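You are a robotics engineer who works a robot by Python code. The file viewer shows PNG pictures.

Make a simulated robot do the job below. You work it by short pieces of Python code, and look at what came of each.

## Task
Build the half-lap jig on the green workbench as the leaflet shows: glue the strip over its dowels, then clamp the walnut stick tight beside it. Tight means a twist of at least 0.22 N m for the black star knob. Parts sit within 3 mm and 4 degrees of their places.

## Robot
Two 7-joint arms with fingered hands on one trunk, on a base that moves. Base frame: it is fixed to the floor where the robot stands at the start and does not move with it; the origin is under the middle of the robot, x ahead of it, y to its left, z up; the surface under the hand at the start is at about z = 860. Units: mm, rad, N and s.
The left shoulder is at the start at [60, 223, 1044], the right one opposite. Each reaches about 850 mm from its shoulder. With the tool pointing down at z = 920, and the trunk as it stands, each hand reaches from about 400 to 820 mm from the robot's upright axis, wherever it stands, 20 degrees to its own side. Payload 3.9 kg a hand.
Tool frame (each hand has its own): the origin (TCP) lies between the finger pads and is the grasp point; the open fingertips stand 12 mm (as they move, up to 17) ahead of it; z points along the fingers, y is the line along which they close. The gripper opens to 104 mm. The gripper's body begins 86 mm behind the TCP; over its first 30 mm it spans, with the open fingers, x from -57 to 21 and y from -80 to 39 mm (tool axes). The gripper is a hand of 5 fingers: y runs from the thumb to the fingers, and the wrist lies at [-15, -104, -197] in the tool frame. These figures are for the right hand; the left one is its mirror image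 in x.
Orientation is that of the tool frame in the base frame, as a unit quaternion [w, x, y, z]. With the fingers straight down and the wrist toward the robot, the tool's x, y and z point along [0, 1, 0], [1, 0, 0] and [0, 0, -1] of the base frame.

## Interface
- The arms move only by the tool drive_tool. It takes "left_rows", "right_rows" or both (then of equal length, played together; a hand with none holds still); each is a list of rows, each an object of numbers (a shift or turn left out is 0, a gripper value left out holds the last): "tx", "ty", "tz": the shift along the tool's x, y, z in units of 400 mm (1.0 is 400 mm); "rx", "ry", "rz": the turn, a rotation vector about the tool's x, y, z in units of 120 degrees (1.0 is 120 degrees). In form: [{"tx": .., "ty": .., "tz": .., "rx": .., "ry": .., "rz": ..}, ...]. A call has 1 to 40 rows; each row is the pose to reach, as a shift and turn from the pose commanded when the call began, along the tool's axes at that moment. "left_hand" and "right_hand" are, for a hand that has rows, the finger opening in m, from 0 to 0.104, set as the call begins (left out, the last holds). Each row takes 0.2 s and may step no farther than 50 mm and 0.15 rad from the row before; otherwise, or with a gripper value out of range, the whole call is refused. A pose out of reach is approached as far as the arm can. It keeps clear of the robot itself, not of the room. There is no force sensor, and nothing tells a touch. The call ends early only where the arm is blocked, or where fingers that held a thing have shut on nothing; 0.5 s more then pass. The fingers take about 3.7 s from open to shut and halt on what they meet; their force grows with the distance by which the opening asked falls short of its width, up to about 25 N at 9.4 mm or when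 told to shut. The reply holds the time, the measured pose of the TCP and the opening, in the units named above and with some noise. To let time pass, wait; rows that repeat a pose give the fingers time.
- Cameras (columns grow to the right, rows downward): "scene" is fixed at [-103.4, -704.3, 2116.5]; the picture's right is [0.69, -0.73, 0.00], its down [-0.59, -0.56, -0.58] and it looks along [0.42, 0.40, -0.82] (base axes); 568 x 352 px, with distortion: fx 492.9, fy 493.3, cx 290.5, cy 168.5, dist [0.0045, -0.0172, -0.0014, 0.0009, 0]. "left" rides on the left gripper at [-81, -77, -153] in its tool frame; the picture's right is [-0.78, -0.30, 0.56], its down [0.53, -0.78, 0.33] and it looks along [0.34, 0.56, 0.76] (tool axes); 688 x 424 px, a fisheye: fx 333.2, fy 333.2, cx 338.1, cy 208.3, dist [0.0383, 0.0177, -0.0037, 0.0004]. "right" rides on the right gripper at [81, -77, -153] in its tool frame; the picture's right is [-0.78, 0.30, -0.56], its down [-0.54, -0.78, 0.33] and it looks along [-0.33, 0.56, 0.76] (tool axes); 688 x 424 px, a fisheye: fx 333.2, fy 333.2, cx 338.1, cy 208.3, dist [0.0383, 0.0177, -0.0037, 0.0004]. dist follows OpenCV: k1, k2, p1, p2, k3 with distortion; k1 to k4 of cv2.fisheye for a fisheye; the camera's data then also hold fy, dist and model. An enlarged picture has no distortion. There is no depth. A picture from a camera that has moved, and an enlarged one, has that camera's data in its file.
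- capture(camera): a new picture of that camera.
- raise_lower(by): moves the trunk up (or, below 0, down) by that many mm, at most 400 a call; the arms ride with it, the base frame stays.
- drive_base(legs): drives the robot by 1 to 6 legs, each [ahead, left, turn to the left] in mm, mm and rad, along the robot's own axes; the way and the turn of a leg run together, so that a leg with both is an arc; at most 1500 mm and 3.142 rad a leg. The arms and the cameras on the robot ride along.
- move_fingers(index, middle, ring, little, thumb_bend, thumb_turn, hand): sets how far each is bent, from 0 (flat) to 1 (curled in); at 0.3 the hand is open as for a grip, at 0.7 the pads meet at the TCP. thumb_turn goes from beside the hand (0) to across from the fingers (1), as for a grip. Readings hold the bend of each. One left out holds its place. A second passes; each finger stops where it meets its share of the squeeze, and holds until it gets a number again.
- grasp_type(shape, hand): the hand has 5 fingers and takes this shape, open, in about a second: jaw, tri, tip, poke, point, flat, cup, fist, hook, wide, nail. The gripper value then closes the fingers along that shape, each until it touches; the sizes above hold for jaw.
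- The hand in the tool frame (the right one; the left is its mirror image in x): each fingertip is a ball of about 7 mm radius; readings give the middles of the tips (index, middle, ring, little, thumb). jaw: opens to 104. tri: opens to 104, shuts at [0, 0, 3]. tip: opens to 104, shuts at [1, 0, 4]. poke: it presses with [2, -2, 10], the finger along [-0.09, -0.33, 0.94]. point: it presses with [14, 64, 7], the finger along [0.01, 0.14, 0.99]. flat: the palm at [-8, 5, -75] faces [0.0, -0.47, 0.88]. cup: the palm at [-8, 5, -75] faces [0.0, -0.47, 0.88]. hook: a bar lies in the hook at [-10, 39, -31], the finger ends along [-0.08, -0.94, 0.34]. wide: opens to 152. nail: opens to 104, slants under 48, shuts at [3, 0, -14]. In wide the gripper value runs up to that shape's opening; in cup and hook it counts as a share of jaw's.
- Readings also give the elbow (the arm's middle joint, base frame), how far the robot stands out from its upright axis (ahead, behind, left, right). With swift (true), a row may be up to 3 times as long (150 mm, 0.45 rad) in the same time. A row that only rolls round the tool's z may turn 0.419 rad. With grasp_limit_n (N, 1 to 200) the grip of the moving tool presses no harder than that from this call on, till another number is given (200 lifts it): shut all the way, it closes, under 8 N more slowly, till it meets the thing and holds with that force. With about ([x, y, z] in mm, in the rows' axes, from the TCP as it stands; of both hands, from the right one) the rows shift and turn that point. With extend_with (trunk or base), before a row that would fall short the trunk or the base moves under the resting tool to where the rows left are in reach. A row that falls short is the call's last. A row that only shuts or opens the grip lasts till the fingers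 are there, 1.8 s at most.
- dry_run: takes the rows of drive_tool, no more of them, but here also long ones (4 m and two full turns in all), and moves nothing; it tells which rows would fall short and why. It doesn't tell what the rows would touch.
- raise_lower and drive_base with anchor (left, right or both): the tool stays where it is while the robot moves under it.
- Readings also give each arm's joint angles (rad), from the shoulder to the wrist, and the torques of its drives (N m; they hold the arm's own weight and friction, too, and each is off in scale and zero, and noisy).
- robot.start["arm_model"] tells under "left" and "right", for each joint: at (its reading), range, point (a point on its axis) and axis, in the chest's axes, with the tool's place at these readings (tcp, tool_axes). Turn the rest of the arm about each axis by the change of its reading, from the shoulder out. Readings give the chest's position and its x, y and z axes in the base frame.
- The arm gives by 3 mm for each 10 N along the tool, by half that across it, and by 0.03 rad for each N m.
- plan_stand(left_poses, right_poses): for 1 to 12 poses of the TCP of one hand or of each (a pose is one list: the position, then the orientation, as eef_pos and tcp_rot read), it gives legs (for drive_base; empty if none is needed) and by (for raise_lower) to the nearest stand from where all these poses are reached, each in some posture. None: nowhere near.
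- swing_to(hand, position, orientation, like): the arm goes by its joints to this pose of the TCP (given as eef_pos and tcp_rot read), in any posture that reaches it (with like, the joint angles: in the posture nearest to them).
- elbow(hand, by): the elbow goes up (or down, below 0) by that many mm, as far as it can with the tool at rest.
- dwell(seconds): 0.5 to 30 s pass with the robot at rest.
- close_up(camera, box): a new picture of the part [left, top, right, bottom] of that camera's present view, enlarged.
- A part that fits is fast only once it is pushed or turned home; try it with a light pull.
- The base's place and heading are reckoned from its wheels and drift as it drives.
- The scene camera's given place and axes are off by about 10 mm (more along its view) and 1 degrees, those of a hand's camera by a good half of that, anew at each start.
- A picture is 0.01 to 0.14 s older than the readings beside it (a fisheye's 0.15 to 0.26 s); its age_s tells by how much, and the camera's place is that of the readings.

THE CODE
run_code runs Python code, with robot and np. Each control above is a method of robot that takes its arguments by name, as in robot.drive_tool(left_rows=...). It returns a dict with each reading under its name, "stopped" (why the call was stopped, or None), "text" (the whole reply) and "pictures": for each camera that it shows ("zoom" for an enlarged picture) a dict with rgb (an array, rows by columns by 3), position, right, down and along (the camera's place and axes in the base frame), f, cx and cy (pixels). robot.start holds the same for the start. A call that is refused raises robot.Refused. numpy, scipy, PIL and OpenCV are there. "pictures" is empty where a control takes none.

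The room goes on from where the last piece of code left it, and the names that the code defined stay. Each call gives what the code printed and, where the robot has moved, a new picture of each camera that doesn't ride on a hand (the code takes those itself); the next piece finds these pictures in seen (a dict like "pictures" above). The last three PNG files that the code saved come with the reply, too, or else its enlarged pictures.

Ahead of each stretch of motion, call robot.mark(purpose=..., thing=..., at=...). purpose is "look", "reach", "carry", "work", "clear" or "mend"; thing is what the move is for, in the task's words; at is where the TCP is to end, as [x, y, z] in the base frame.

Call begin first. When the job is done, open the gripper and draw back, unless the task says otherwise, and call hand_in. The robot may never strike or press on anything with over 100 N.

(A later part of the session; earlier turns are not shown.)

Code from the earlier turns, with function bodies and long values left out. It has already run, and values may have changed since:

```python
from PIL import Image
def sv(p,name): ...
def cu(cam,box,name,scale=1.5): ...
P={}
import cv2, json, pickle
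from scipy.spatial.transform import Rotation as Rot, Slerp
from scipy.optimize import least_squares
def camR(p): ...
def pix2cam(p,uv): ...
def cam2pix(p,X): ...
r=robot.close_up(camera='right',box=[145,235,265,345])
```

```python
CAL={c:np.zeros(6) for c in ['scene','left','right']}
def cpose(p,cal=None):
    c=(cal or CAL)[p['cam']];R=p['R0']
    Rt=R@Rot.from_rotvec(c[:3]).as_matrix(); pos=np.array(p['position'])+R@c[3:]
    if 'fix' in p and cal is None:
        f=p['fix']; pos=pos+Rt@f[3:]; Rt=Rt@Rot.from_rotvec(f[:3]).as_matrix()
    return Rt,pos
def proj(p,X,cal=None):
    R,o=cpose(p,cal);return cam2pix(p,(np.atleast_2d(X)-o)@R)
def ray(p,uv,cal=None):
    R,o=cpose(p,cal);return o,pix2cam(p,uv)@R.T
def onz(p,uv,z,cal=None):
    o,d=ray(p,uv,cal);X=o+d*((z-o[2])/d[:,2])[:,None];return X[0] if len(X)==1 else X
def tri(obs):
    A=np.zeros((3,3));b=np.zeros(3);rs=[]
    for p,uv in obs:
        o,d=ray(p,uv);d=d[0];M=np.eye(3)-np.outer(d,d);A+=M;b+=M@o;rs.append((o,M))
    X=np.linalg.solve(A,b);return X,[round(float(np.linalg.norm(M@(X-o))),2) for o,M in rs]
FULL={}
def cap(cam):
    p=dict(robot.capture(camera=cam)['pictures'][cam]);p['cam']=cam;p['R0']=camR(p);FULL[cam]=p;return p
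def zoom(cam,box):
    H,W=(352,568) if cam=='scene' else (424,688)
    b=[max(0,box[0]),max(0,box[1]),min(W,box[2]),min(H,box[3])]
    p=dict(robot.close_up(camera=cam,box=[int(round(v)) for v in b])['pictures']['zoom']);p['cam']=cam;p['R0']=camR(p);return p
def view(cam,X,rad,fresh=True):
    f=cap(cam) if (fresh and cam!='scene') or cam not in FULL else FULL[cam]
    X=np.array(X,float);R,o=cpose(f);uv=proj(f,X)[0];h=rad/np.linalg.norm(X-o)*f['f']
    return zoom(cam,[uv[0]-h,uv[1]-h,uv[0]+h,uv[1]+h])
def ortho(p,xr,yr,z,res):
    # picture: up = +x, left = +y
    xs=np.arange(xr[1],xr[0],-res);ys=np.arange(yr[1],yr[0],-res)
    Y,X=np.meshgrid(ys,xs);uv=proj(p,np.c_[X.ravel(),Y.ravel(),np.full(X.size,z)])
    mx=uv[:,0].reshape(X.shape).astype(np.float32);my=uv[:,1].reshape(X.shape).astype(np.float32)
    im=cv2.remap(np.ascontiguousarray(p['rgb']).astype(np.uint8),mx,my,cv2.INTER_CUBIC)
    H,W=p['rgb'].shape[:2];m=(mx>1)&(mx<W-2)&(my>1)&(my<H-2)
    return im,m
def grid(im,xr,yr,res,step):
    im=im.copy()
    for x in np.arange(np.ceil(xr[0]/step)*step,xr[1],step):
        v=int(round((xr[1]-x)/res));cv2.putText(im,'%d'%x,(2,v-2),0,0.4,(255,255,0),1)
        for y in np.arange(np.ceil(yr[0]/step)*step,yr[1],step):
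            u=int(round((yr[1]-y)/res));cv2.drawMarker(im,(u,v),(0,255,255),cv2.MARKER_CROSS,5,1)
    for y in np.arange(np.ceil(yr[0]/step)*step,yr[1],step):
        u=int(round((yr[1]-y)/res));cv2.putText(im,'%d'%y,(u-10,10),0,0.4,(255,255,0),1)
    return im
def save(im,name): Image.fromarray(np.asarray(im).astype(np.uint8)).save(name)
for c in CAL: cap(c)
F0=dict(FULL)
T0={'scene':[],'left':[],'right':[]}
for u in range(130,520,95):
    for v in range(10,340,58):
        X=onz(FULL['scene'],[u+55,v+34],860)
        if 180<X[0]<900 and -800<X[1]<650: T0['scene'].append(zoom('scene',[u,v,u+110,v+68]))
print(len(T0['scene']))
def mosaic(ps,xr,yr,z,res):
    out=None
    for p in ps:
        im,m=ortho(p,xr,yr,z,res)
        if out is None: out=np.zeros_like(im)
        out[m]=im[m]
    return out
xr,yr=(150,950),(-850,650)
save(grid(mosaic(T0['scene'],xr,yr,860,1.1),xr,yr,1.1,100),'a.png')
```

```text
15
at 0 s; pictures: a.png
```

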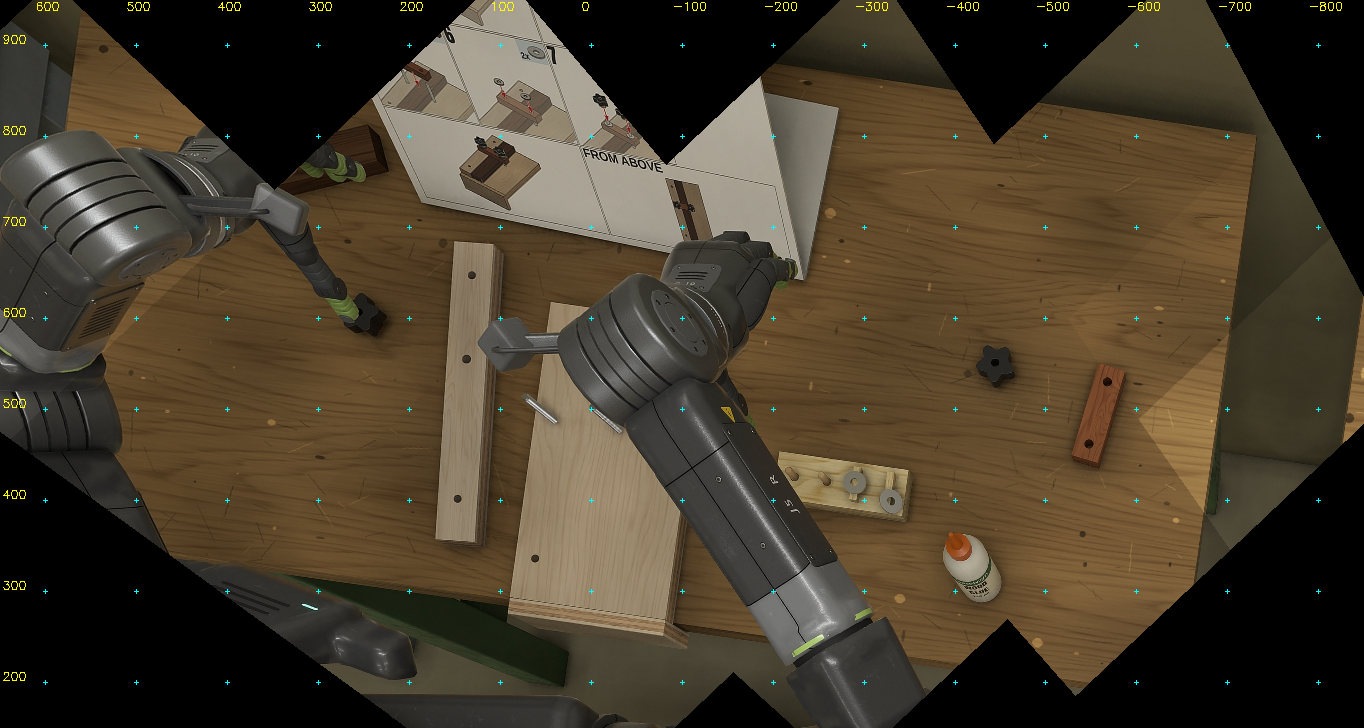

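```python
def tiles(cam,pts,rad):
    cap(cam);out=[]
    for X in pts:
        uv=proj(FULL[cam],np.array(X,float))[0]
        if 0<uv[0]<688 and 0<uv[1]<424:
            try: out.append(view(cam,X,rad,fresh=False))
            except robot.Refused as e: print('ref',X,e)
    return out
T0['left']=tiles('left',[(x,y,860) for x in (350,480,610) for y in (-200,-70,60,190)]+[(750,300,860),(750,450,860),(580,230,860)],85)
T0['right']=tiles('right',[(x,y,860) for x in (300,430,560,690) for y in (-460,-330,-200,-70,60,190)],85)
print(len(T0['left']),len(T0['right']))
xr,yr=(200,900),(-600,600)
save(grid(mosaic([F0['left']]+T0['left'],xr,yr,860,1.0),xr,yr,1.0,100),'a.png')
save(grid(mosaic([F0['right']]+T0['right'],xr,yr,860,1.0),xr,yr,1.0,100),'b.png')
```

```text
12 21
at 0 s; pictures: a.png, b.png
```

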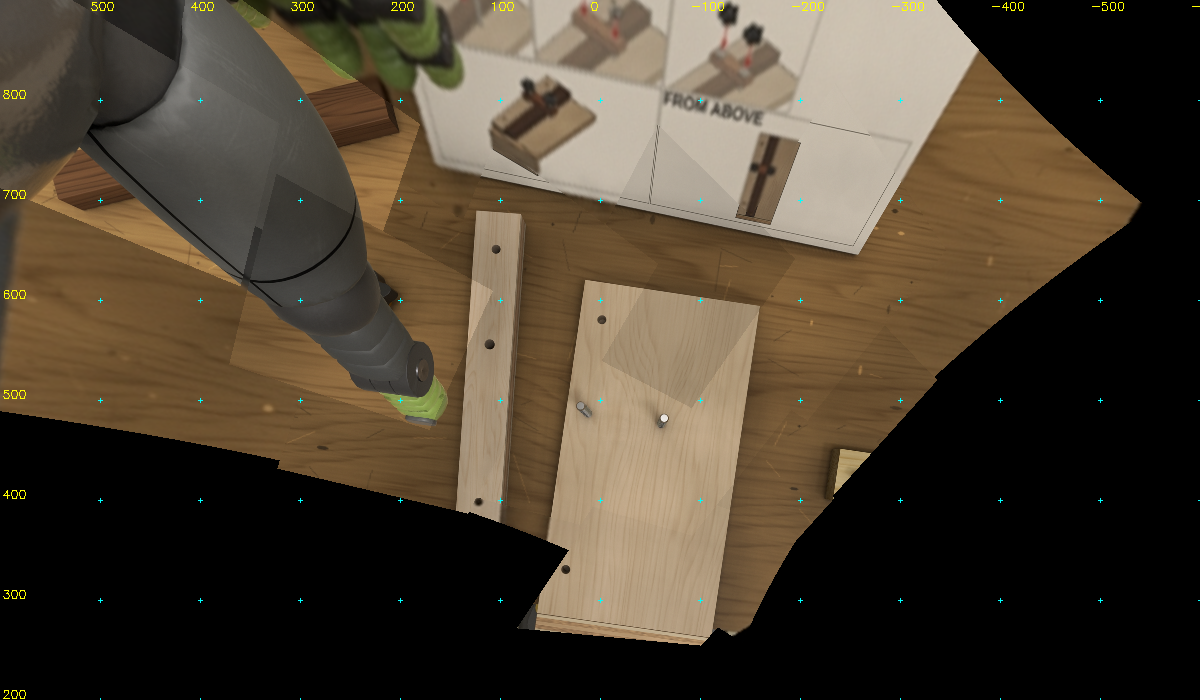

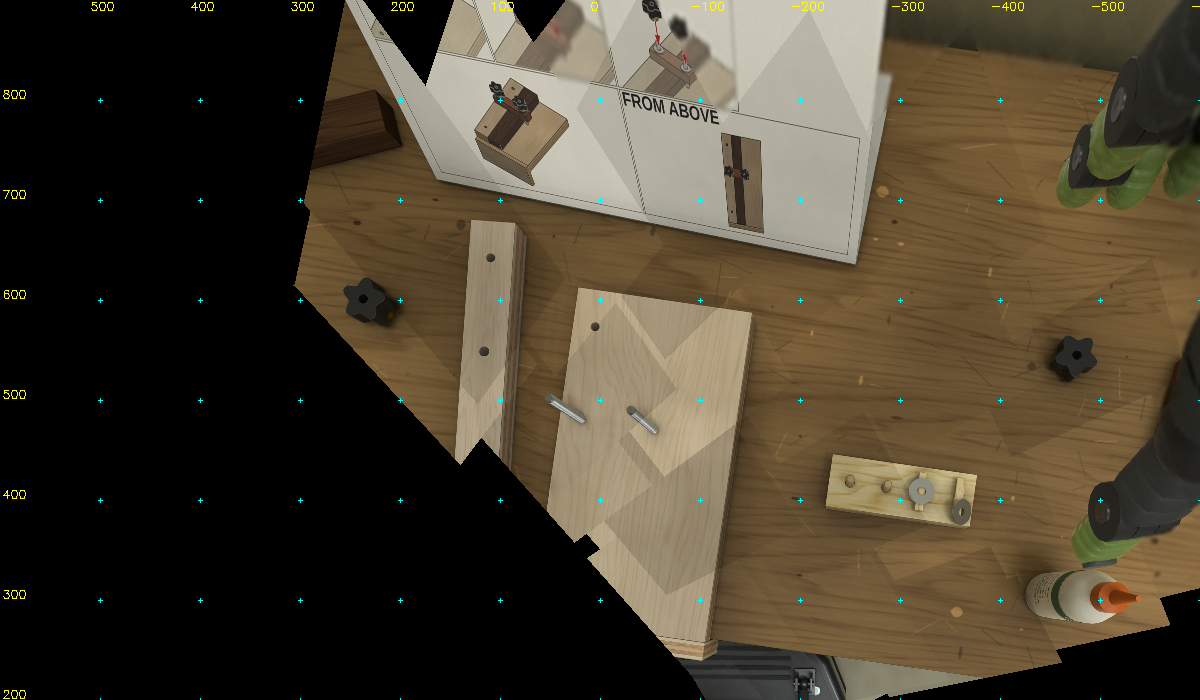

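```python
SHOTS={}
def addshot(name,pics): SHOTS[name]={'cam':pics[0]['cam'],'pics':pics,'p':pics[0]}
addshot('S',T0['scene']);addshot('L0',T0['left']);addshot('R0',T0['right'])
def bp(im,m,s1=0.8,s2=6):
    g=np.log(im.astype(np.float32).mean(2)+8);mf=m.astype(np.float32)
    f=lambda s: cv2.GaussianBlur(g*mf,(0,0),s)/np.maximum(cv2.GaussianBlur(mf,(0,0),s),1e-3)
    return (f(s1)-f(s2))*mf
def bmos(ps,xr,yr,z,res):
    out=None
    for p in ps:
        H,W=p['rgb'].shape[:2]
        if out is None:
            ny,nx=len(np.arange(xr[1],xr[0],-res)),len(np.arange(yr[1],yr[0],-res))
            out=np.zeros((ny,nx),np.float32);M=np.zeros((ny,nx),bool);col=np.zeros((ny,nx,3),np.uint8)
        o,d=ray(p,[[0,0],[W,0],[0,H],[W,H]])
        if (d[:,2]>-0.05).any(): i0,i1,j0,j1=0,ny,0,nx
        else:
            C=onz(p,[[0,0],[W,0],[0,H],[W,H]],z)
            i0=max(0,int((xr[1]-C[:,0].max())/res));i1=min(ny,int((xr[1]-C[:,0].min())/res))
            j0=max(0,int((yr[1]-C[:,1].max())/res));j1=min(nx,int((yr[1]-C[:,1].min())/res))
        if i1-i0<10 or j1-j0<10: continue
        im,m=ortho(p,(xr[1]-(i1-0.5)*res,xr[1]-i0*res),(yr[1]-(j1-0.5)*res,yr[1]-j0*res),z,res)
        b=bp(im,m);out[i0:i1,j0:j1][m]=b[m];M[i0:i1,j0:j1]|=m;col[i0:i1,j0:j1][m]=im[m]
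    return out,M,col
def inpoly(XY,poly):
    return np.array([cv2.pointPolygonTest(np.array(poly,np.float32),(float(x),float(y)),False)>=0 for x,y in XY],bool)
def match(a,b,z,xr,yr,res=0.5,search=30,half=22,thr=0.7,N=400):
    A,MA,_=bmos(SHOTS[a]['pics'],xr,yr,z,res);B,MB,_=bmos(SHOTS[b]['pics'],xr,yr,z,res)
    k=np.ones((2*half+3,2*half+3),np.uint8)
    m=cv2.erode((MA&MB).astype(np.uint8),k,borderValue=0)
    if m.sum()<10: return []
    Ac=np.clip(A,-.12,.12);Bc=np.clip(B,-.12,.12)
    pts=cv2.goodFeaturesToTrack(Ac,N,0.005,half*0.8,mask=m,blockSize=11);s=int(search/res);out=[]
    if pts is None: return []
    for u,v in pts.reshape(-1,2).astype(int):
        T=Ac[v-half:v+half+1,u-half:u+half+1]
        v0=max(0,v-half-s);u0=max(0,u-half-s);W=Bc[v0:v+half+s+1,u0:u+half+s+1]
        if T.shape!=(2*half+1,2*half+1) or min(W.shape)<2*half+4: continue
        C=cv2.matchTemplate(W,T,cv2.TM_CCOEFF_NORMED);_,mx,_,(j,i)=cv2.minMaxLoc(C)
        if mx<thr or i<1 or j<1 or i>C.shape[0]-2 or j>C.shape[1]-2: continue
        g=np.array([C[i,j+1]-C[i,j-1],C[i+1,j]-C[i-1,j]])/2
        hxy=(C[i+1,j+1]+C[i-1,j-1]-C[i+1,j-1]-C[i-1,j+1])/4
        Hh=np.array([[C[i,j+1]+C[i,j-1]-2*mx,hxy],[hxy,C[i+1,j]+C[i-1,j]-2*mx]])
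        if np.linalg.eigvalsh(-Hh).min()<0.012: continue
        dd=-np.linalg.solve(Hh,g)
        if np.abs(dd).max()>1.2: continue
        ub=u0+j+half+dd[0];vb=v0+i+half+dd[1]
        XA=np.array([xr[1]-v*res,yr[1]-u*res,z]);XB=np.array([xr[1]-vb*res,yr[1]-ub*res,z])
        Ra,oa=cpose(SHOTS[a]['p']);Rb,ob=cpose(SHOTS[b]['p'])
        out.append(np.r_[(XA-oa)@Ra,(XB-ob)@Rb,XA,XB,mx])
    return np.array(out)
import time;t=time.time()
MM={}
for a,b in [('L0','R0'),('S','R0'),('S','L0')]:
    MM[a,b]=match(a,b,860,(220,780),(-560,420),search=40,N=900);print(a,b,len(MM[a,b]),time.time()-t)
im=np.zeros((560*3//2,980,3),np.uint8)
im=mosaic(T0['scene'],(220,780),(-560,420),860,1.0)
for (k,m),c in zip(MM.items(),[(255,0,0),(0,255,0),(0,120,255)]):
    for r in m: cv2.line(im,(int(420-r[7]),int(780-r[6])),(int(420-r[10]),int(780-r[9])),c,1)
save(im,'a.png')
```

```text
L0 R0 173 1.0194144248962402
S R0 231 2.411195755004883
S L0 141 3.5907604694366455
at 0 s; pictures: a.png
```

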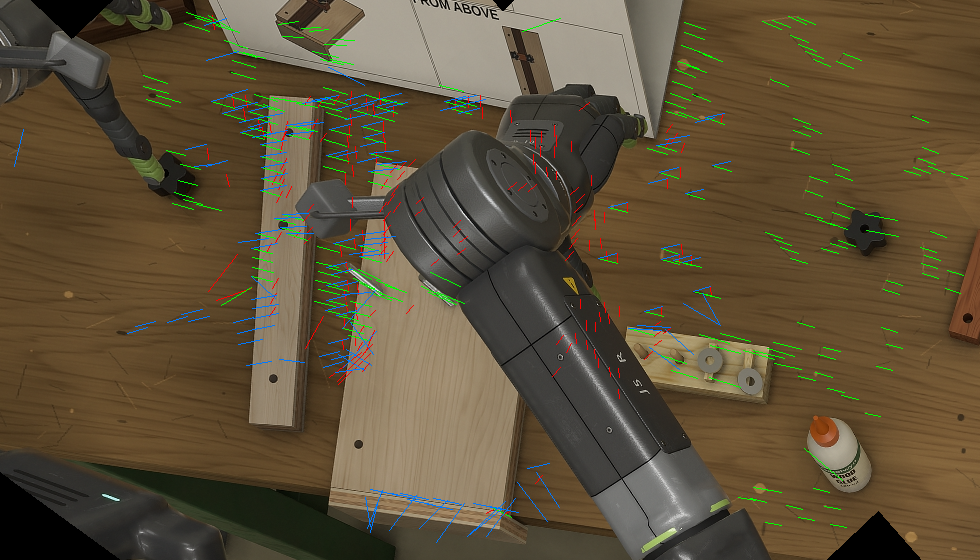

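```python
EXCL=[[(235,-135),(600,-175),(635,35),(262,85)], # base
      [(325,90),(690,62),(700,150),(335,165)], # strip
      [(700,175),(620,-270),(1000,-310),(1000,300)], # leaflet
      [(455,-215),(380,-210),(360,-385),(440,-390)], # rack
      [(570,190),(570,270),(635,270),(635,190)],[(510,-440),(510,-510),(575,-510),(575,-440)],
      [(265,-410),(265,-560),(380,-560),(380,-400)],
      [(740,180),(840,200),(760,580),(670,560)],
      [(415,-540),(415,-630),(560,-630),(560,-540)],
      [(345,500),(200,-700),(0,-700),(0,500)]]
def tablepts(m,ex=None):
    if len(m)==0: return m
    k=np.ones(len(m),bool)
    for poly in (ex or EXCL): k&=~inpoly(m[:,9:11],poly)
    return m[k]
PAIRS={k:(tablepts(m),'table') for k,m in MM.items()}
ZP={'table':860.}
EXTRA=[]
def bundle(sig=0.25,pn=(0.0008,0.3),verbose=True,loss='cauchy'):
    cams=list(CAL);sh=[s for s in SHOTS if SHOTS[s]['cam']!='scene' and any(s in k[:2] for k in PAIRS)];zs=list(ZP)
    x0=np.r_[np.concatenate([CAL[c] for c in cams]),[ZP[z] for z in zs],np.concatenate([SHOTS[s].get('fix',np.zeros(6)) for s in sh])]
    def un(x):
        cal={c:x[6*i:6*i+6] for i,c in enumerate(cams)};Z=dict(zip(zs,x[18:18+len(zs)]));o=18+len(zs)
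        fx={s:x[o+6*i:o+6*i+6] for i,s in enumerate(sh)};poses={}
        for s in SHOTS:
            R,p=cpose(SHOTS[s]['p'],cal)
            if s in fx: p=p+R@fx[s][3:];R=R@Rot.from_rotvec(fx[s][:3]).as_matrix()
            poses[s]=(R,p)
        return cal,Z,fx,poses
    def prs(Z,poses):
        out={}
        for k,(m,zn) in PAIRS.items():
            if len(m)==0: continue
            X=[]
            for s,d in ((k[0],m[:,:3]),(k[1],m[:,3:6])):
                R,o=poses[s];D=d@R.T;X.append(o[:2]+D[:,:2]*((Z[zn]-o[2])/D[:,2])[:,None])
            out[k]=X[0]-X[1]
        return out
    def f(x,sg):
        cal,Z,fx,poses=un(x);r=[]
        for k,e in prs(Z,poses).items():
            n=np.linalg.norm(e,axis=1)/sg;w=np.sqrt(np.log1p(n*n)+1e-12)/(n+1e-6);r.append((e/sg*w[:,None]).ravel()*min(1,np.sqrt(40/len(e))))
        for c in cams:
            s=(0.012,10) if c=='scene' else (0.007,4);r+= [cal[c][:3]/s[0],cal[c][3:]/s[1]]
        for s in fx: r+=[fx[s][:3]/pn[0],fx[s][3:]/pn[1]]
        r.append([(Z['table']-860)/5])
        for g in EXTRA: r.append(g(cal,Z,poses))
        return np.concatenate(r)
    xs=np.r_[np.tile([.01]*3+[5]*3,3),[3]*len(zs),np.tile([.001]*3+[.3]*3,len(sh))]
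    for sg in ([8,2,sig] if not np.any(CAL['scene']) else [1.5,sig]):
        s=least_squares(f,x0,args=(sg,),x_scale=xs);x0=s.x
    cal,Z,fx,poses=un(x0);CAL.update({c:cal[c].copy() for c in cal});ZP.update(Z)
    for k in fx:
        SHOTS[k]['fix']=fx[k].copy()
        for p in SHOTS[k]['pics']: p['fix']=fx[k].copy()
    sd=np.sqrt(np.diag(np.linalg.pinv(s.jac.T@s.jac)))
    if verbose:
        for i,c in enumerate(cams): print(c,cal[c][:3]*1000,cal[c][3:],'sd',sd[6*i:6*i+3]*1000,sd[6*i+3:6*i+6])
        print({k:round(v,2) for k,v in Z.items()},sd[18:18+len(zs)])
        print({'-'.join(k):(len(e),round(float(np.median(np.linalg.norm(e,axis=1))),2)) for k,e in prs(Z,poses).items()})
        for k in fx: print(' fix',k,fx[k][:3]*1000,fx[k][3:])
bundle()
for a,b in [('L0','R0'),('S','R0'),('S','L0')]:
    PAIRS[a,b]=(tablepts(match(a,b,ZP['table'],(200,850),(-600,420),search=3,N=1500,thr=0.65)),'table')
bundle()
```

```text
scene [-10.31   5.83   1.47] [ 5.63 -1.64 -0.09] sd [0.61 2.53 3.54] [4.09 2.79 8.02]
left [-3.2  11.28 -2.07] [ 1.34  3.45 -0.8 ] sd [2.59 1.75 3.39] [2.85 2.79 2.6 ]
right [-2.34  3.77 -0.5 ] [ 1.2  -2.36  1.02] sd [2.55 1.7  3.35] [2.7  2.71 2.58]
{'table': np.float64(860.7)} [3.63]
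{'L0-R0': (72, 0.09), 'S-R0': (105, 0.1), 'S-L0': (54, 0.07)}
 fix L0 [-0.04  0.15 -0.03] [ 0.01  0.02 -0.  ]
 fix R0 [-0.03  0.05 -0.01] [ 0.01 -0.01  0.01]
scene [-10.47   5.81   1.54] [ 5.72 -1.85 -0.35] sd [0.58 2.53 3.55] [4.09 2.78 8.02]
left [-3.13 11.27 -2.1 ] [ 1.35  3.47 -0.79] sd [2.57 1.75 3.38] [2.85 2.78 2.6 ]
right [-2.38  3.82 -0.53] [ 1.22 -2.36  1.01] sd [2.54 1.7  3.35] [2.7  2.71 2.58]
{'table': np.float64(860.62)} [3.63]
{'L0-R0': (63, 0.09), 'S-R0': (134, 0.09), 'S-L0': (54, 0.07)}
 fix L0 [-0.04  0.15 -0.03] [ 0.01  0.02 -0.  ]
 fix R0 [-0.03  0.05 -0.01] [ 0.01 -0.01  0.01]
at 0 s; pictures: none, as the robot has not moved
```

```python
def heights(a,b,z,xr,yr,res=0.3,search=6,**k):
    m=match(a,b,z,xr,yr,res=res,search=search,**k);out=[]
    for r in m:
        A=np.zeros((3,3));bb=np.zeros(3);rs=[]
        for s,d in ((a,r[:3]),(b,r[3:6])):
            R,o=cpose(SHOTS[s]['p']);d=R@d;d/=np.linalg.norm(d);M=np.eye(3)-np.outer(d,d);A+=M;bb+=M@o
        X=np.linalg.solve(A,bb)
        if np.linalg.norm(M@(X-o))<0.25: out.append(X)
    return np.array(out)
for nm,a,b,z,xr,yr in [('board','L0','R0',878,(300,580),(-110,0)),('board','L0','S',878,(280,500),(-90,30)),('strip','L0','R0',878,(420,660),(85,125)),('strip','L0','S',878,(400,660),(85,125)),('rack','R0','S',880,(385,430),(-350,-235)),('wal','L0','S',885,(720,790),(205,290)),('wal','R0','S',885,(720,790),(205,290))]:
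    h=heights(a,b,z,xr,yr,thr=0.55);print(nm,a,b,len(h),np.percentile(h[:,2],[10,25,50,75,90]) if len(h) else '')
def panel(ps,name,size=520,marks=None,cols=None):
    ims=[]
    for p in ps:
        im=np.ascontiguousarray(p['rgb']).astype(np.uint8).copy();H,W=im.shape[:2]
        s=1.0 if H>400 else 2.0
        im=cv2.resize(im,None,fx=s,fy=s,interpolation=cv2.INTER_CUBIC)
        for u in range(0,W,50): cv2.putText(im,str(u),(int(u*s),10),0,0.35,(255,255,0),1);cv2.line(im,(int(u*s),0),(int(u*s),14),(255,255,0),1)
        for v in range(50,H,50): cv2.putText(im,str(v),(0,int(v*s)-2),0,0.35,(255,255,0),1);cv2.line(im,(0,int(v*s)),(14,int(v*s)),(255,255,0),1)
        if marks is not None:
            for uv in proj(p,np.array(marks,float)):
                if np.all(np.abs(uv)<3000): cv2.circle(im,(int(((uv[0]+.5)*s-.5)*16),int(((uv[1]+.5)*s-.5)*16)),16,(255,0,255),-1,cv2.LINE_AA,4)
        ims.append(im)
    H=max(i.shape[0] for i in ims)
    save(np.hstack([np.pad(i,((0,H-i.shape[0]),(0,4),(0,0))) for i in ims]),name)
def opanel(items,name,rad=20,res=0.1,step=5,cols=3,marks=None):
    ims=[]
    for p,X in items:
        xr=(round(X[0])-rad,round(X[0])+rad);yr=(round(X[1])-rad,round(X[1])+rad)
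        im,m=ortho(p,xr,yr,X[2],res);im=grid(im,xr,yr,res,step)
        if marks is not None:
            for q in onz(p,proj(p,np.array(marks,float)),X[2]).reshape(-1,3):
                cv2.circle(im,(int((yr[1]-q[1])/res*16),int((xr[1]-q[0])/res*16)),14,(255,0,255),-1,cv2.LINE_AA,4)
        cv2.putText(im,'%s z=%.1f'%(p['cam'],X[2]),(40,im.shape[0]-6),0,0.45,(255,255,255),1);ims.append(np.pad(im,((0,3),(0,3),(0,0))))
    h=min(i.shape[0] for i in ims);w=min(i.shape[1] for i in ims);ims=[i[:h,:w] for i in ims]
    cols=min(cols,len(ims))
    while len(ims)%cols: ims.append(np.zeros_like(ims[0]))
    save(np.vstack([np.hstack(ims[i:i+cols]) for i in range(0,len(ims),cols)]),name)
V={}
for c in ['right','scene']: V['dow',c]=view(c,[412,-262,890],35)
for c in ['right','left','scene']: V['stud',c]=view(c,[478,-20,905],60)
panel([V['dow','right'],V['dow','scene']],'a.png')
panel([V['stud','right'],V['stud','left']],'b.png')
```

```text
board L0 R0 9 [878.7  878.71 878.82 878.96 879.01]
board L0 S 0 
strip L0 R0 19 [878.3  878.37 878.43 878.47 878.62]
strip L0 S 21 [878.2  878.47 878.54 878.68 878.93]
rack R0 S 17 [879.04 879.46 879.97 886.55 887.5 ]
wal L0 S 0 
wal R0 S 0
at 0 s; pictures: a.png, b.png
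```

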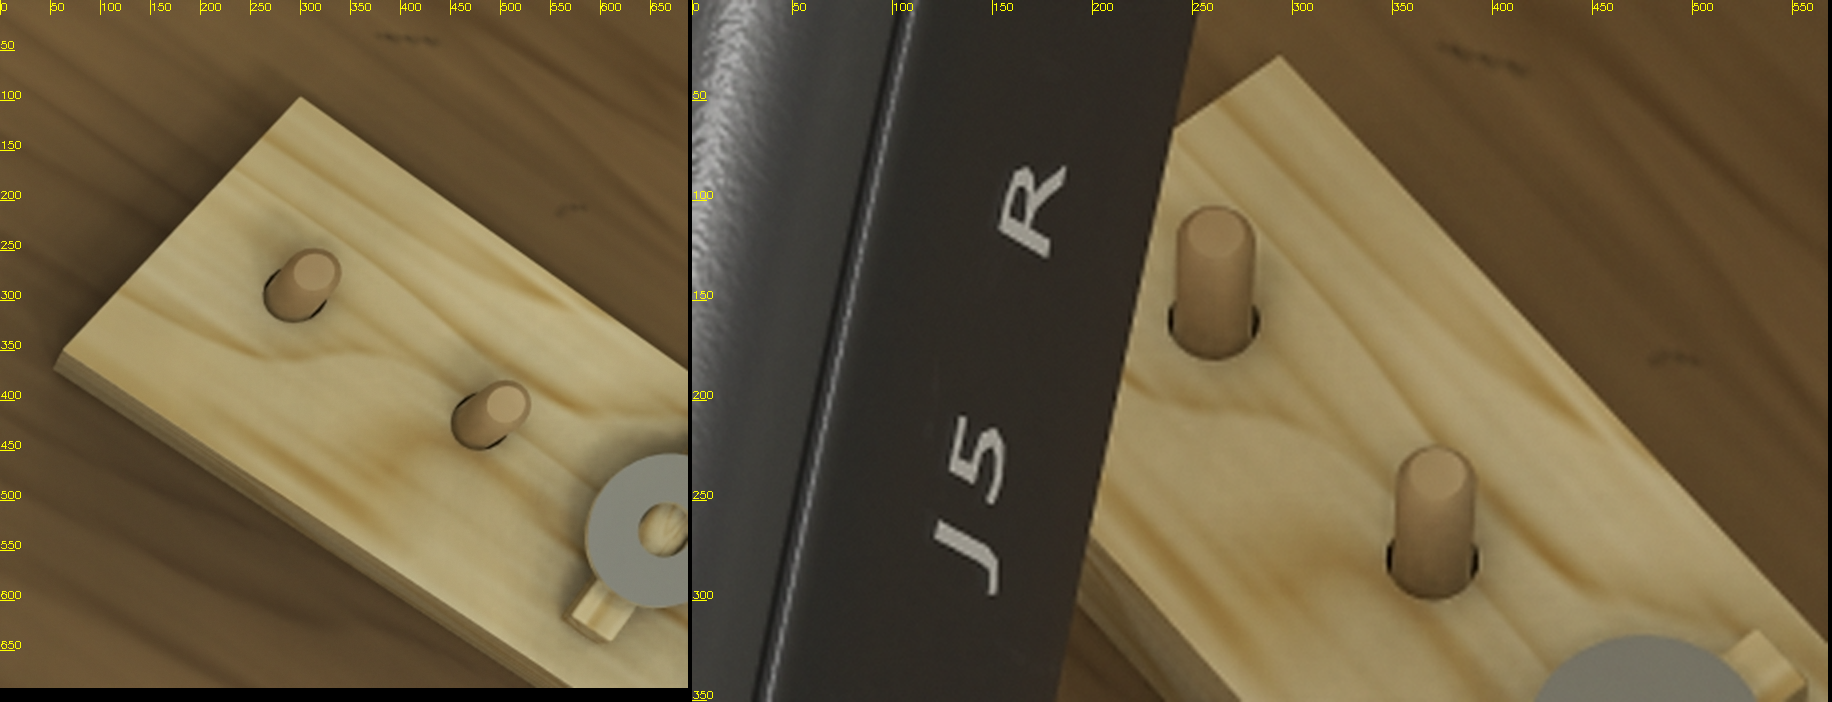

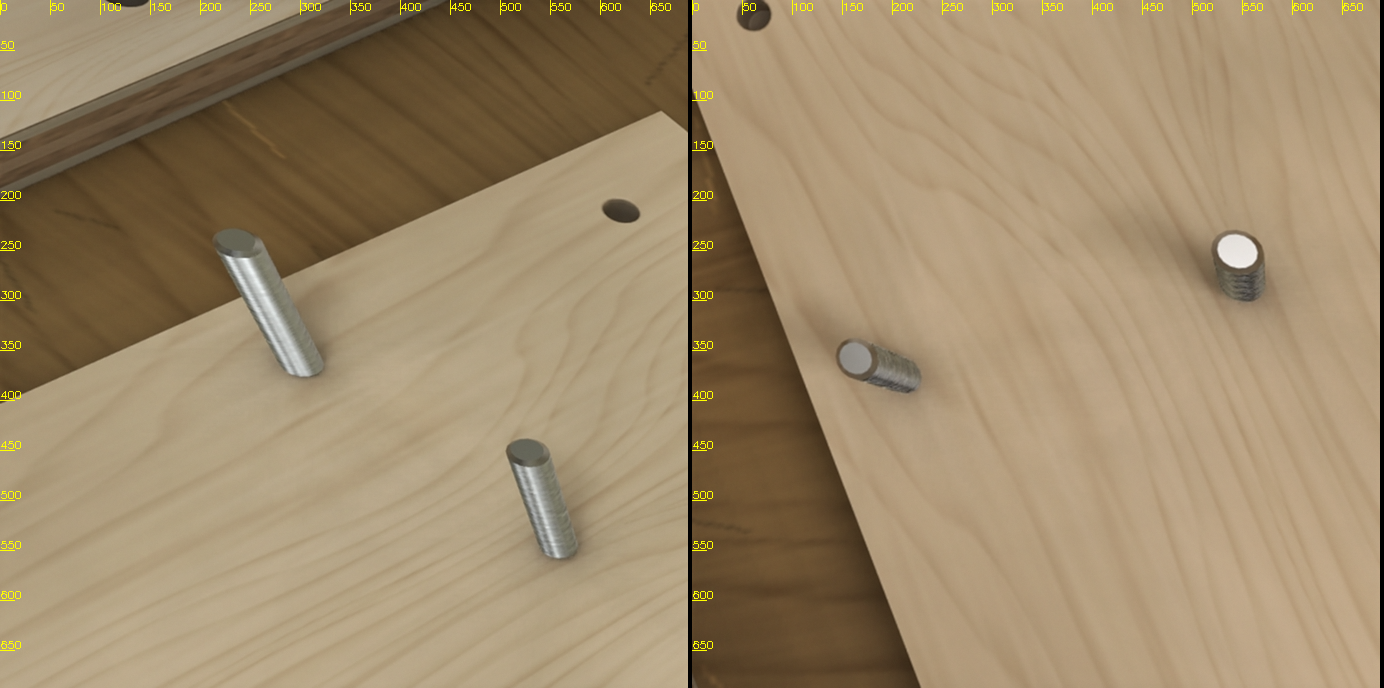

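```python
OBS={}
sc=lambda x,y,off=692:((x-off+.5)/2-.5,(y+.5)/2-.5)
OBS['d1']=[(V['dow','right'],(314,271)),(V['dow','scene'],sc(1216,234))]
OBS['d2']=[(V['dow','right'],(505.5,403.5)),(V['dow','scene'],sc(1436.5,473))]
OBS['d1b']=[(V['dow','right'],(294.5,294)),(V['dow','scene'],sc(1214,321))]
OBS['d2b']=[(V['dow','right'],(480,421)),(V['dow','scene'],sc(1432.5,559))]
OBS['rackc']=[(V['dow','right'],(300.5,96.5)),(V['dow','scene'],sc(1280,55))]
OBS['s1']=[(V['stud','right'],(235,240)),(V['stud','left'],(855-692,357.5))]
OBS['s2']=[(V['stud','right'],(527,450.5)),(V['stud','left'],(1237-692,250.5))]
for k in OBS: print(k,*tri(OBS[k]))
def hole(p,X,r=8,res=0.08,dark=True):
    X=np.array(X,float)
    for it in range(2):
        xr=(X[0]-r,X[0]+r);yr=(X[1]-r,X[1]+r);im,m=ortho(p,xr,yr,X[2],res);g=cv2.GaussianBlur(im.astype(np.float32).mean(2),(0,0),1.5)
        bg=np.median(np.r_[g[0],g[-1],g[:,0],g[:,-1]]);lo=np.percentile(g,4)
        b=(g<lo+(bg-lo)*0.62).astype(np.uint8);cs,_=cv2.findContours(b,cv2.RETR_EXTERNAL,cv2.CHAIN_APPROX_NONE)
        c=max(cs,key=cv2.contourArea).reshape(-1,2).astype(float)
        s=least_squares(lambda q:np.hypot(c[:,0]-q[0],c[:,1]-q[1])-q[2],[*c.mean(0),4/res],loss='cauchy',f_scale=1.5)
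        X=np.array([xr[1]-s.x[1]*res,yr[1]-s.x[0]*res,X[2]])
    return X,round(2*(s.x[2]+.5)*res,2),round(float(np.median(np.abs(s.fun))*res),2)
zt=ZP['table']
for nm,X in dict(hF=(570,-2),hN=(331,31),tF=(636,98),tM=(545,104),tN=(395,115),bA=(520,-595),bB=(455,-574)).items():
    for c in ['left','right','scene']:
        Xz=[*X,zt+18]
        uv=proj(FULL[c],np.array(Xz))[0]
        if not(0<uv[0]<688 and 0<uv[1]<424) or (nm[0]=='b' and c!='scene') or (nm=='hF' and c=='scene'): continue
        p=view(c,Xz,30,fresh=False);V[nm,c]=p
        try: print(nm,c,*hole(p,Xz,r=11))
        except Exception as e: print(nm,c,e)
V['glue','scene']=view('scene',[305,-455,920],70);V['glue','right']=view('right',[305,-455,920],60)
panel([V['glue','right'],V['glue','scene']],'a.png')
V['kL','right']=view('right',[585,205,875],40);V['kL','scene']=view('scene',[585,205,875],40)
V['kR','right']=view('right',[540,-470,875],40);V['kR','scene']=view('scene',[540,-470,875],40)
panel([V['kL','right'],V['kL','scene']],'b.png');panel([V['kR','right'],V['kR','scene']],'c.png')
```

```text
d1 [ 416.7  -250.97  895.82] [0.04, 0.04]
d2 [ 411.55 -285.66  896.22] [0.08, 0.08]
d1b [ 416.48 -251.01  878.03] [0.19, 0.19]
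d2b [ 411.49 -285.64  878.02] [0.21, 0.21]
rackc [ 444.06 -234.91  878.36] [0.08, 0.08]
s1 [477.77   6.54 930.17] [0.16, 0.16]
s2 [467.68 -63.01 929.99] [0.09, 0.09]
hF left [566.67  -6.68 878.62] 8.62 0.04
hF right [566.52  -6.91 878.62] 8.53 0.04
hN scene [328.86  27.71 878.62] 8.67 0.02
tF left [632.87  93.23 878.62] 8.59 0.03
tF right [632.75  93.06 878.62] 8.58 0.03
tF scene [632.76  92.9  878.62] 8.63 0.04
tM left [542.99  99.65 878.62] 9.63 0.02
tM right [542.93  99.5  878.62] 9.62 0.03
tM scene [542.92  99.33 878.62] 9.69 0.04
tN left [393.09 110.29 878.62] 8.54 0.02
tN scene [393.12 110.05 878.62] 8.65 0.03
bA scene [ 518.78 -588.63  878.62] 9.92 0.05
bB scene [ 451.82 -568.4   878.62] 9.92 0.04
at 0 s; pictures: a.png, b.png, c.png
```

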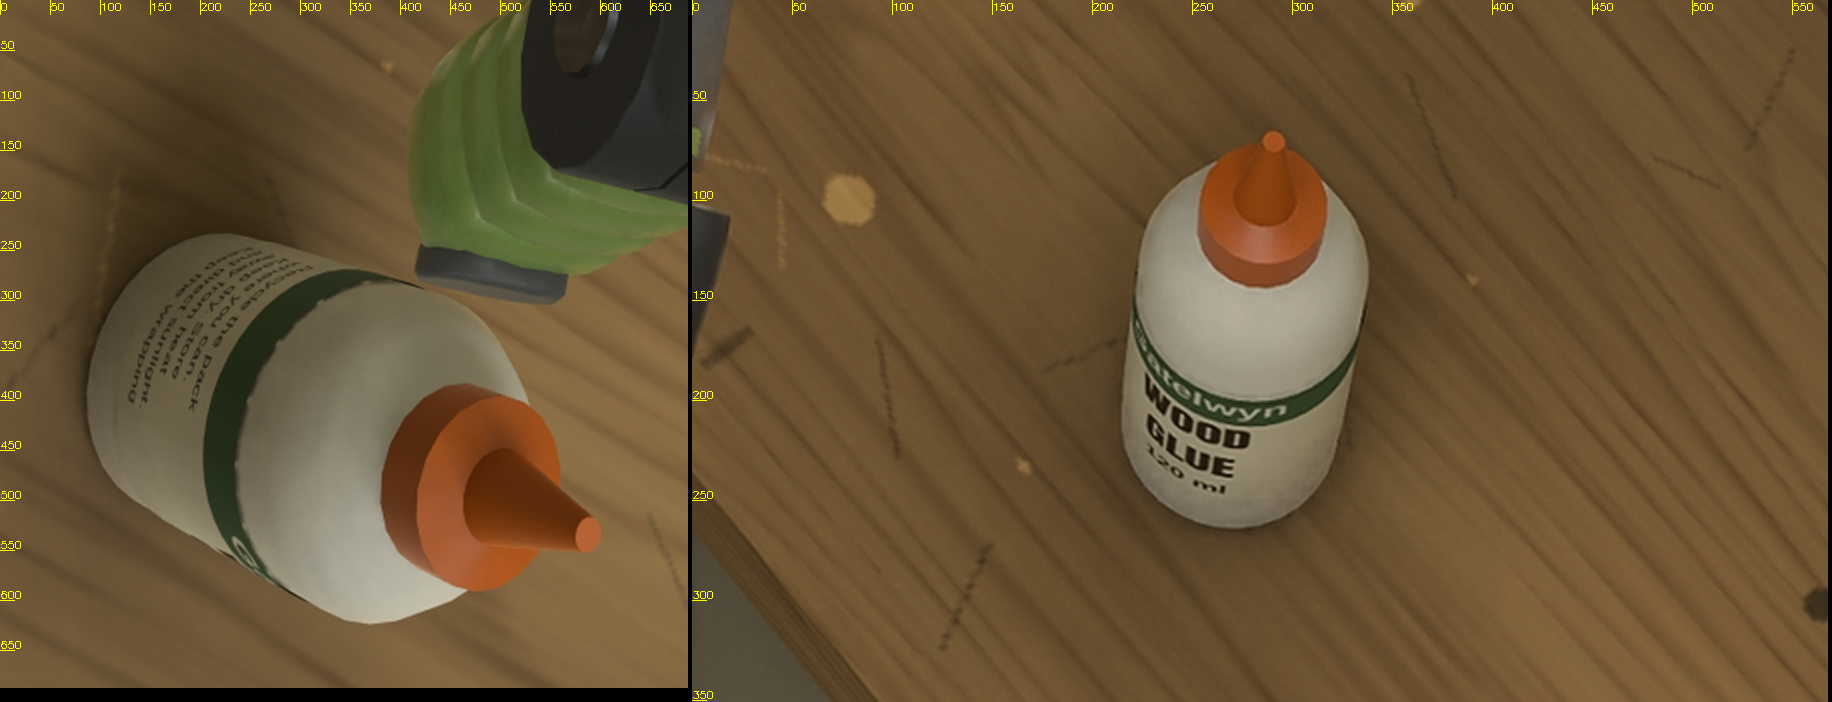

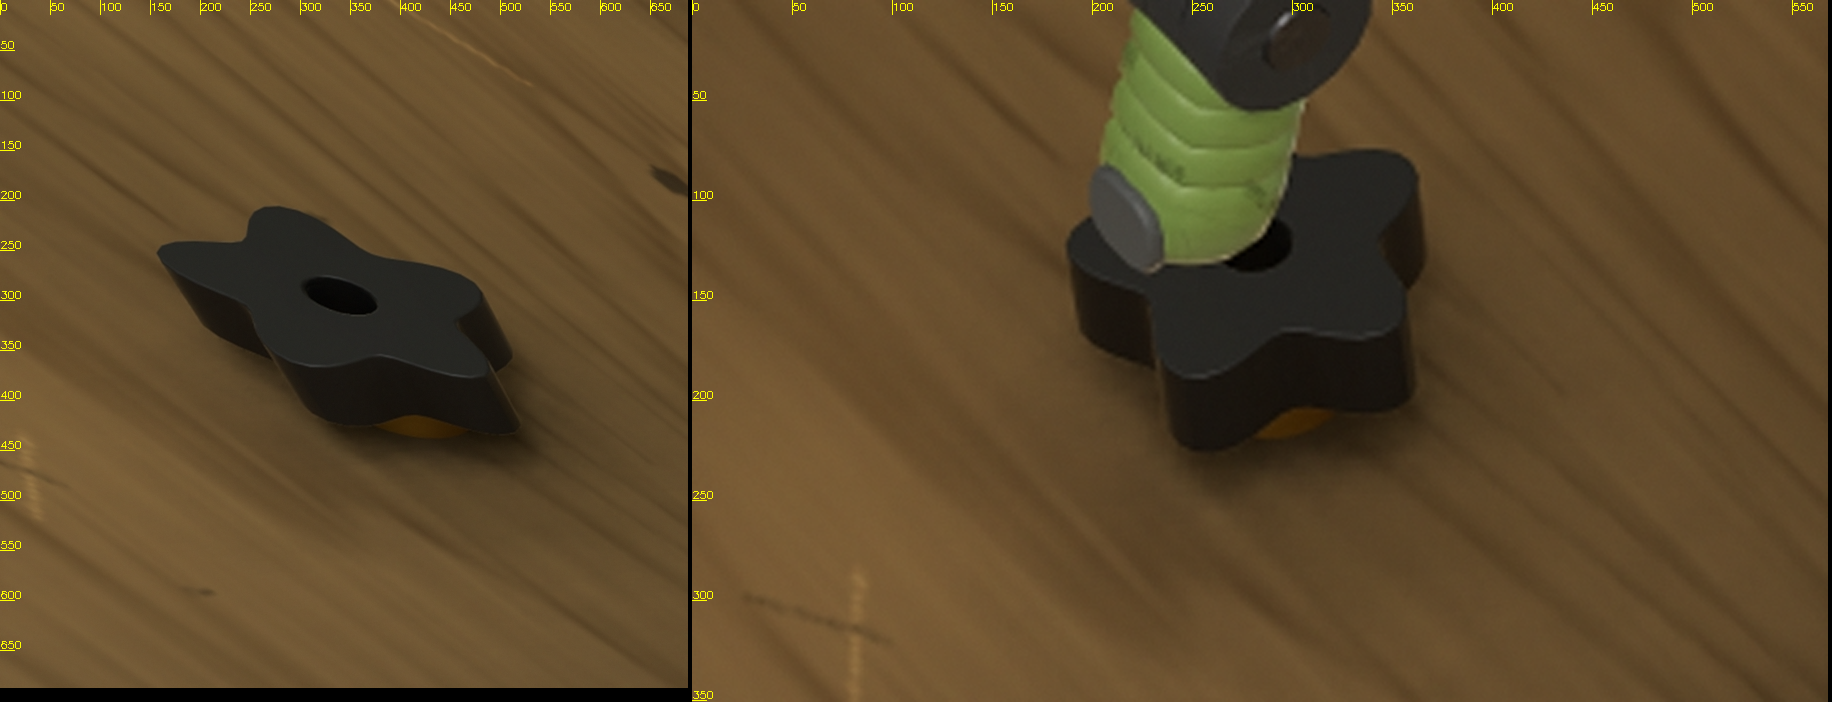

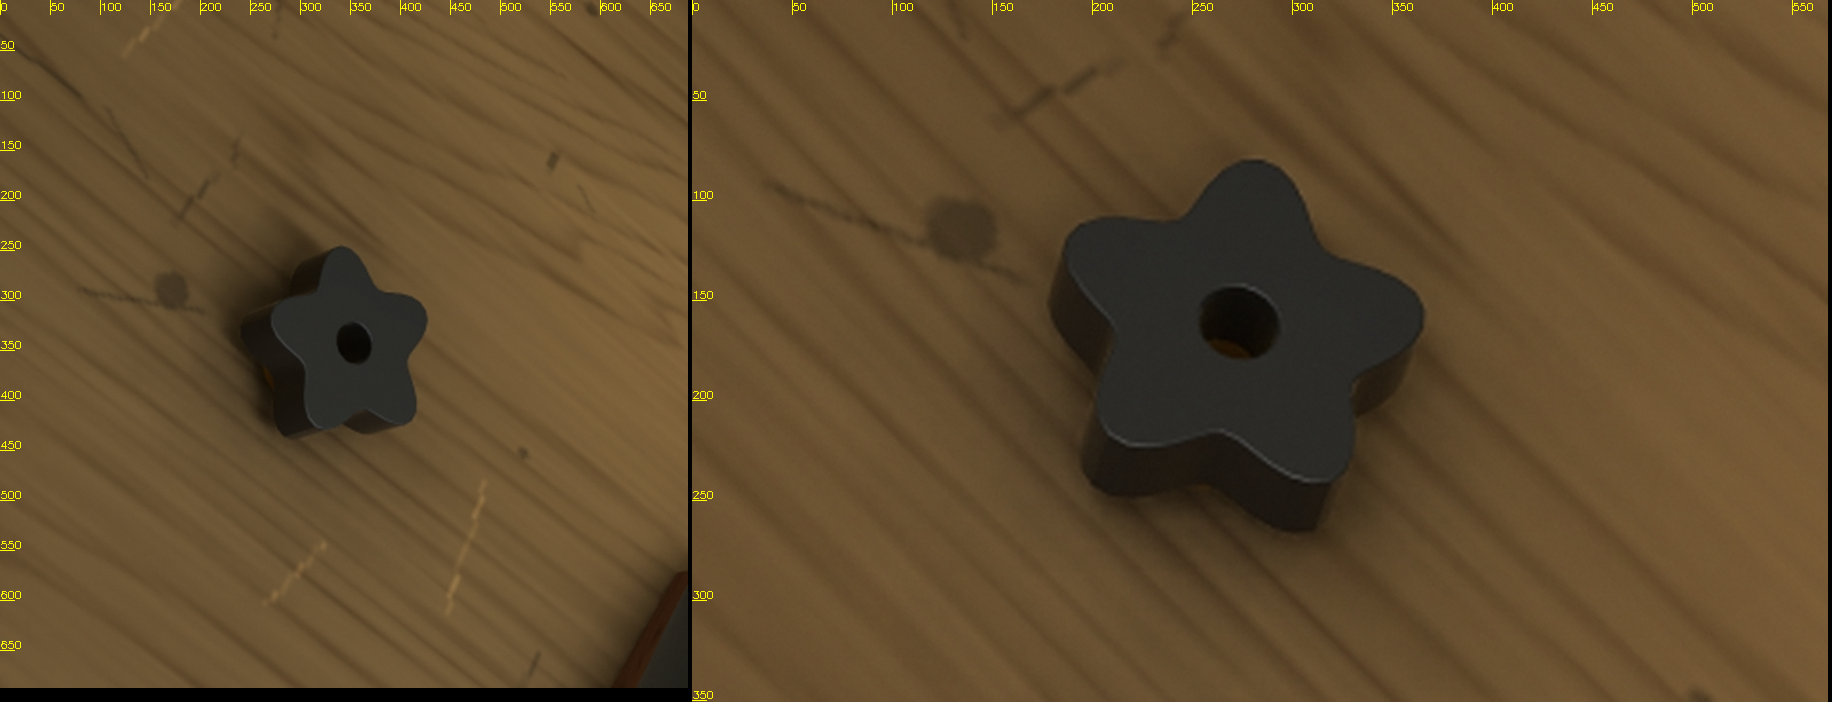

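```python
OBS['gtip']=[(V['glue','right'],(588,534.5)),(V['glue','scene'],sc(1273.5,141))]
OBS['kL']=[(V['kL','right'],(339,295.5)),(V['kL','scene'],sc(1254,246))]
OBS['kR']=[(V['kR','right'],(354,342.5)),(V['kR','scene'],sc(1240,322))]
for k in ['gtip','kL','kR']: print(k,*tri(OBS[k]))
V['w','right']=view('right',[398,-335,885],35);V['w','scene']=view('scene',[398,-335,885],35)
G=tri(OBS['gtip'])[0]
opanel([(V['kL','right'],tri(OBS['kL'])[0]),(V['kR','right'],tri(OBS['kR'])[0]),(V['glue','scene'],[G[0],G[1],zt]),(V['w','right'],[406,-320,886.6]),(V['w','scene'],[406,-320,886.6]),(V['glue','right'],[G[0],G[1],zt+70])],'a.png',rad=28,res=0.125,step=10)
panel([V['w','right'],V['w','scene']],'b.png')
V['wal1','left']=view('left',[770,215,875],40);V['wal1','scene']=view('scene',[770,215,875],40);V['wal2','left']=view('left',[700,510,875],40)
panel([V['wal1','left'],V['wal1','scene']],'c.png')
```

```text
gtip [ 307.79 -448.23 1006.03] [0.14, 0.14]
kL [589.32 208.72 884.99] [0.01, 0.01]
kR [ 537.89 -468.5   882.05] [0.08, 0.08]
at 0 s; pictures: a.png, b.png, c.png
```

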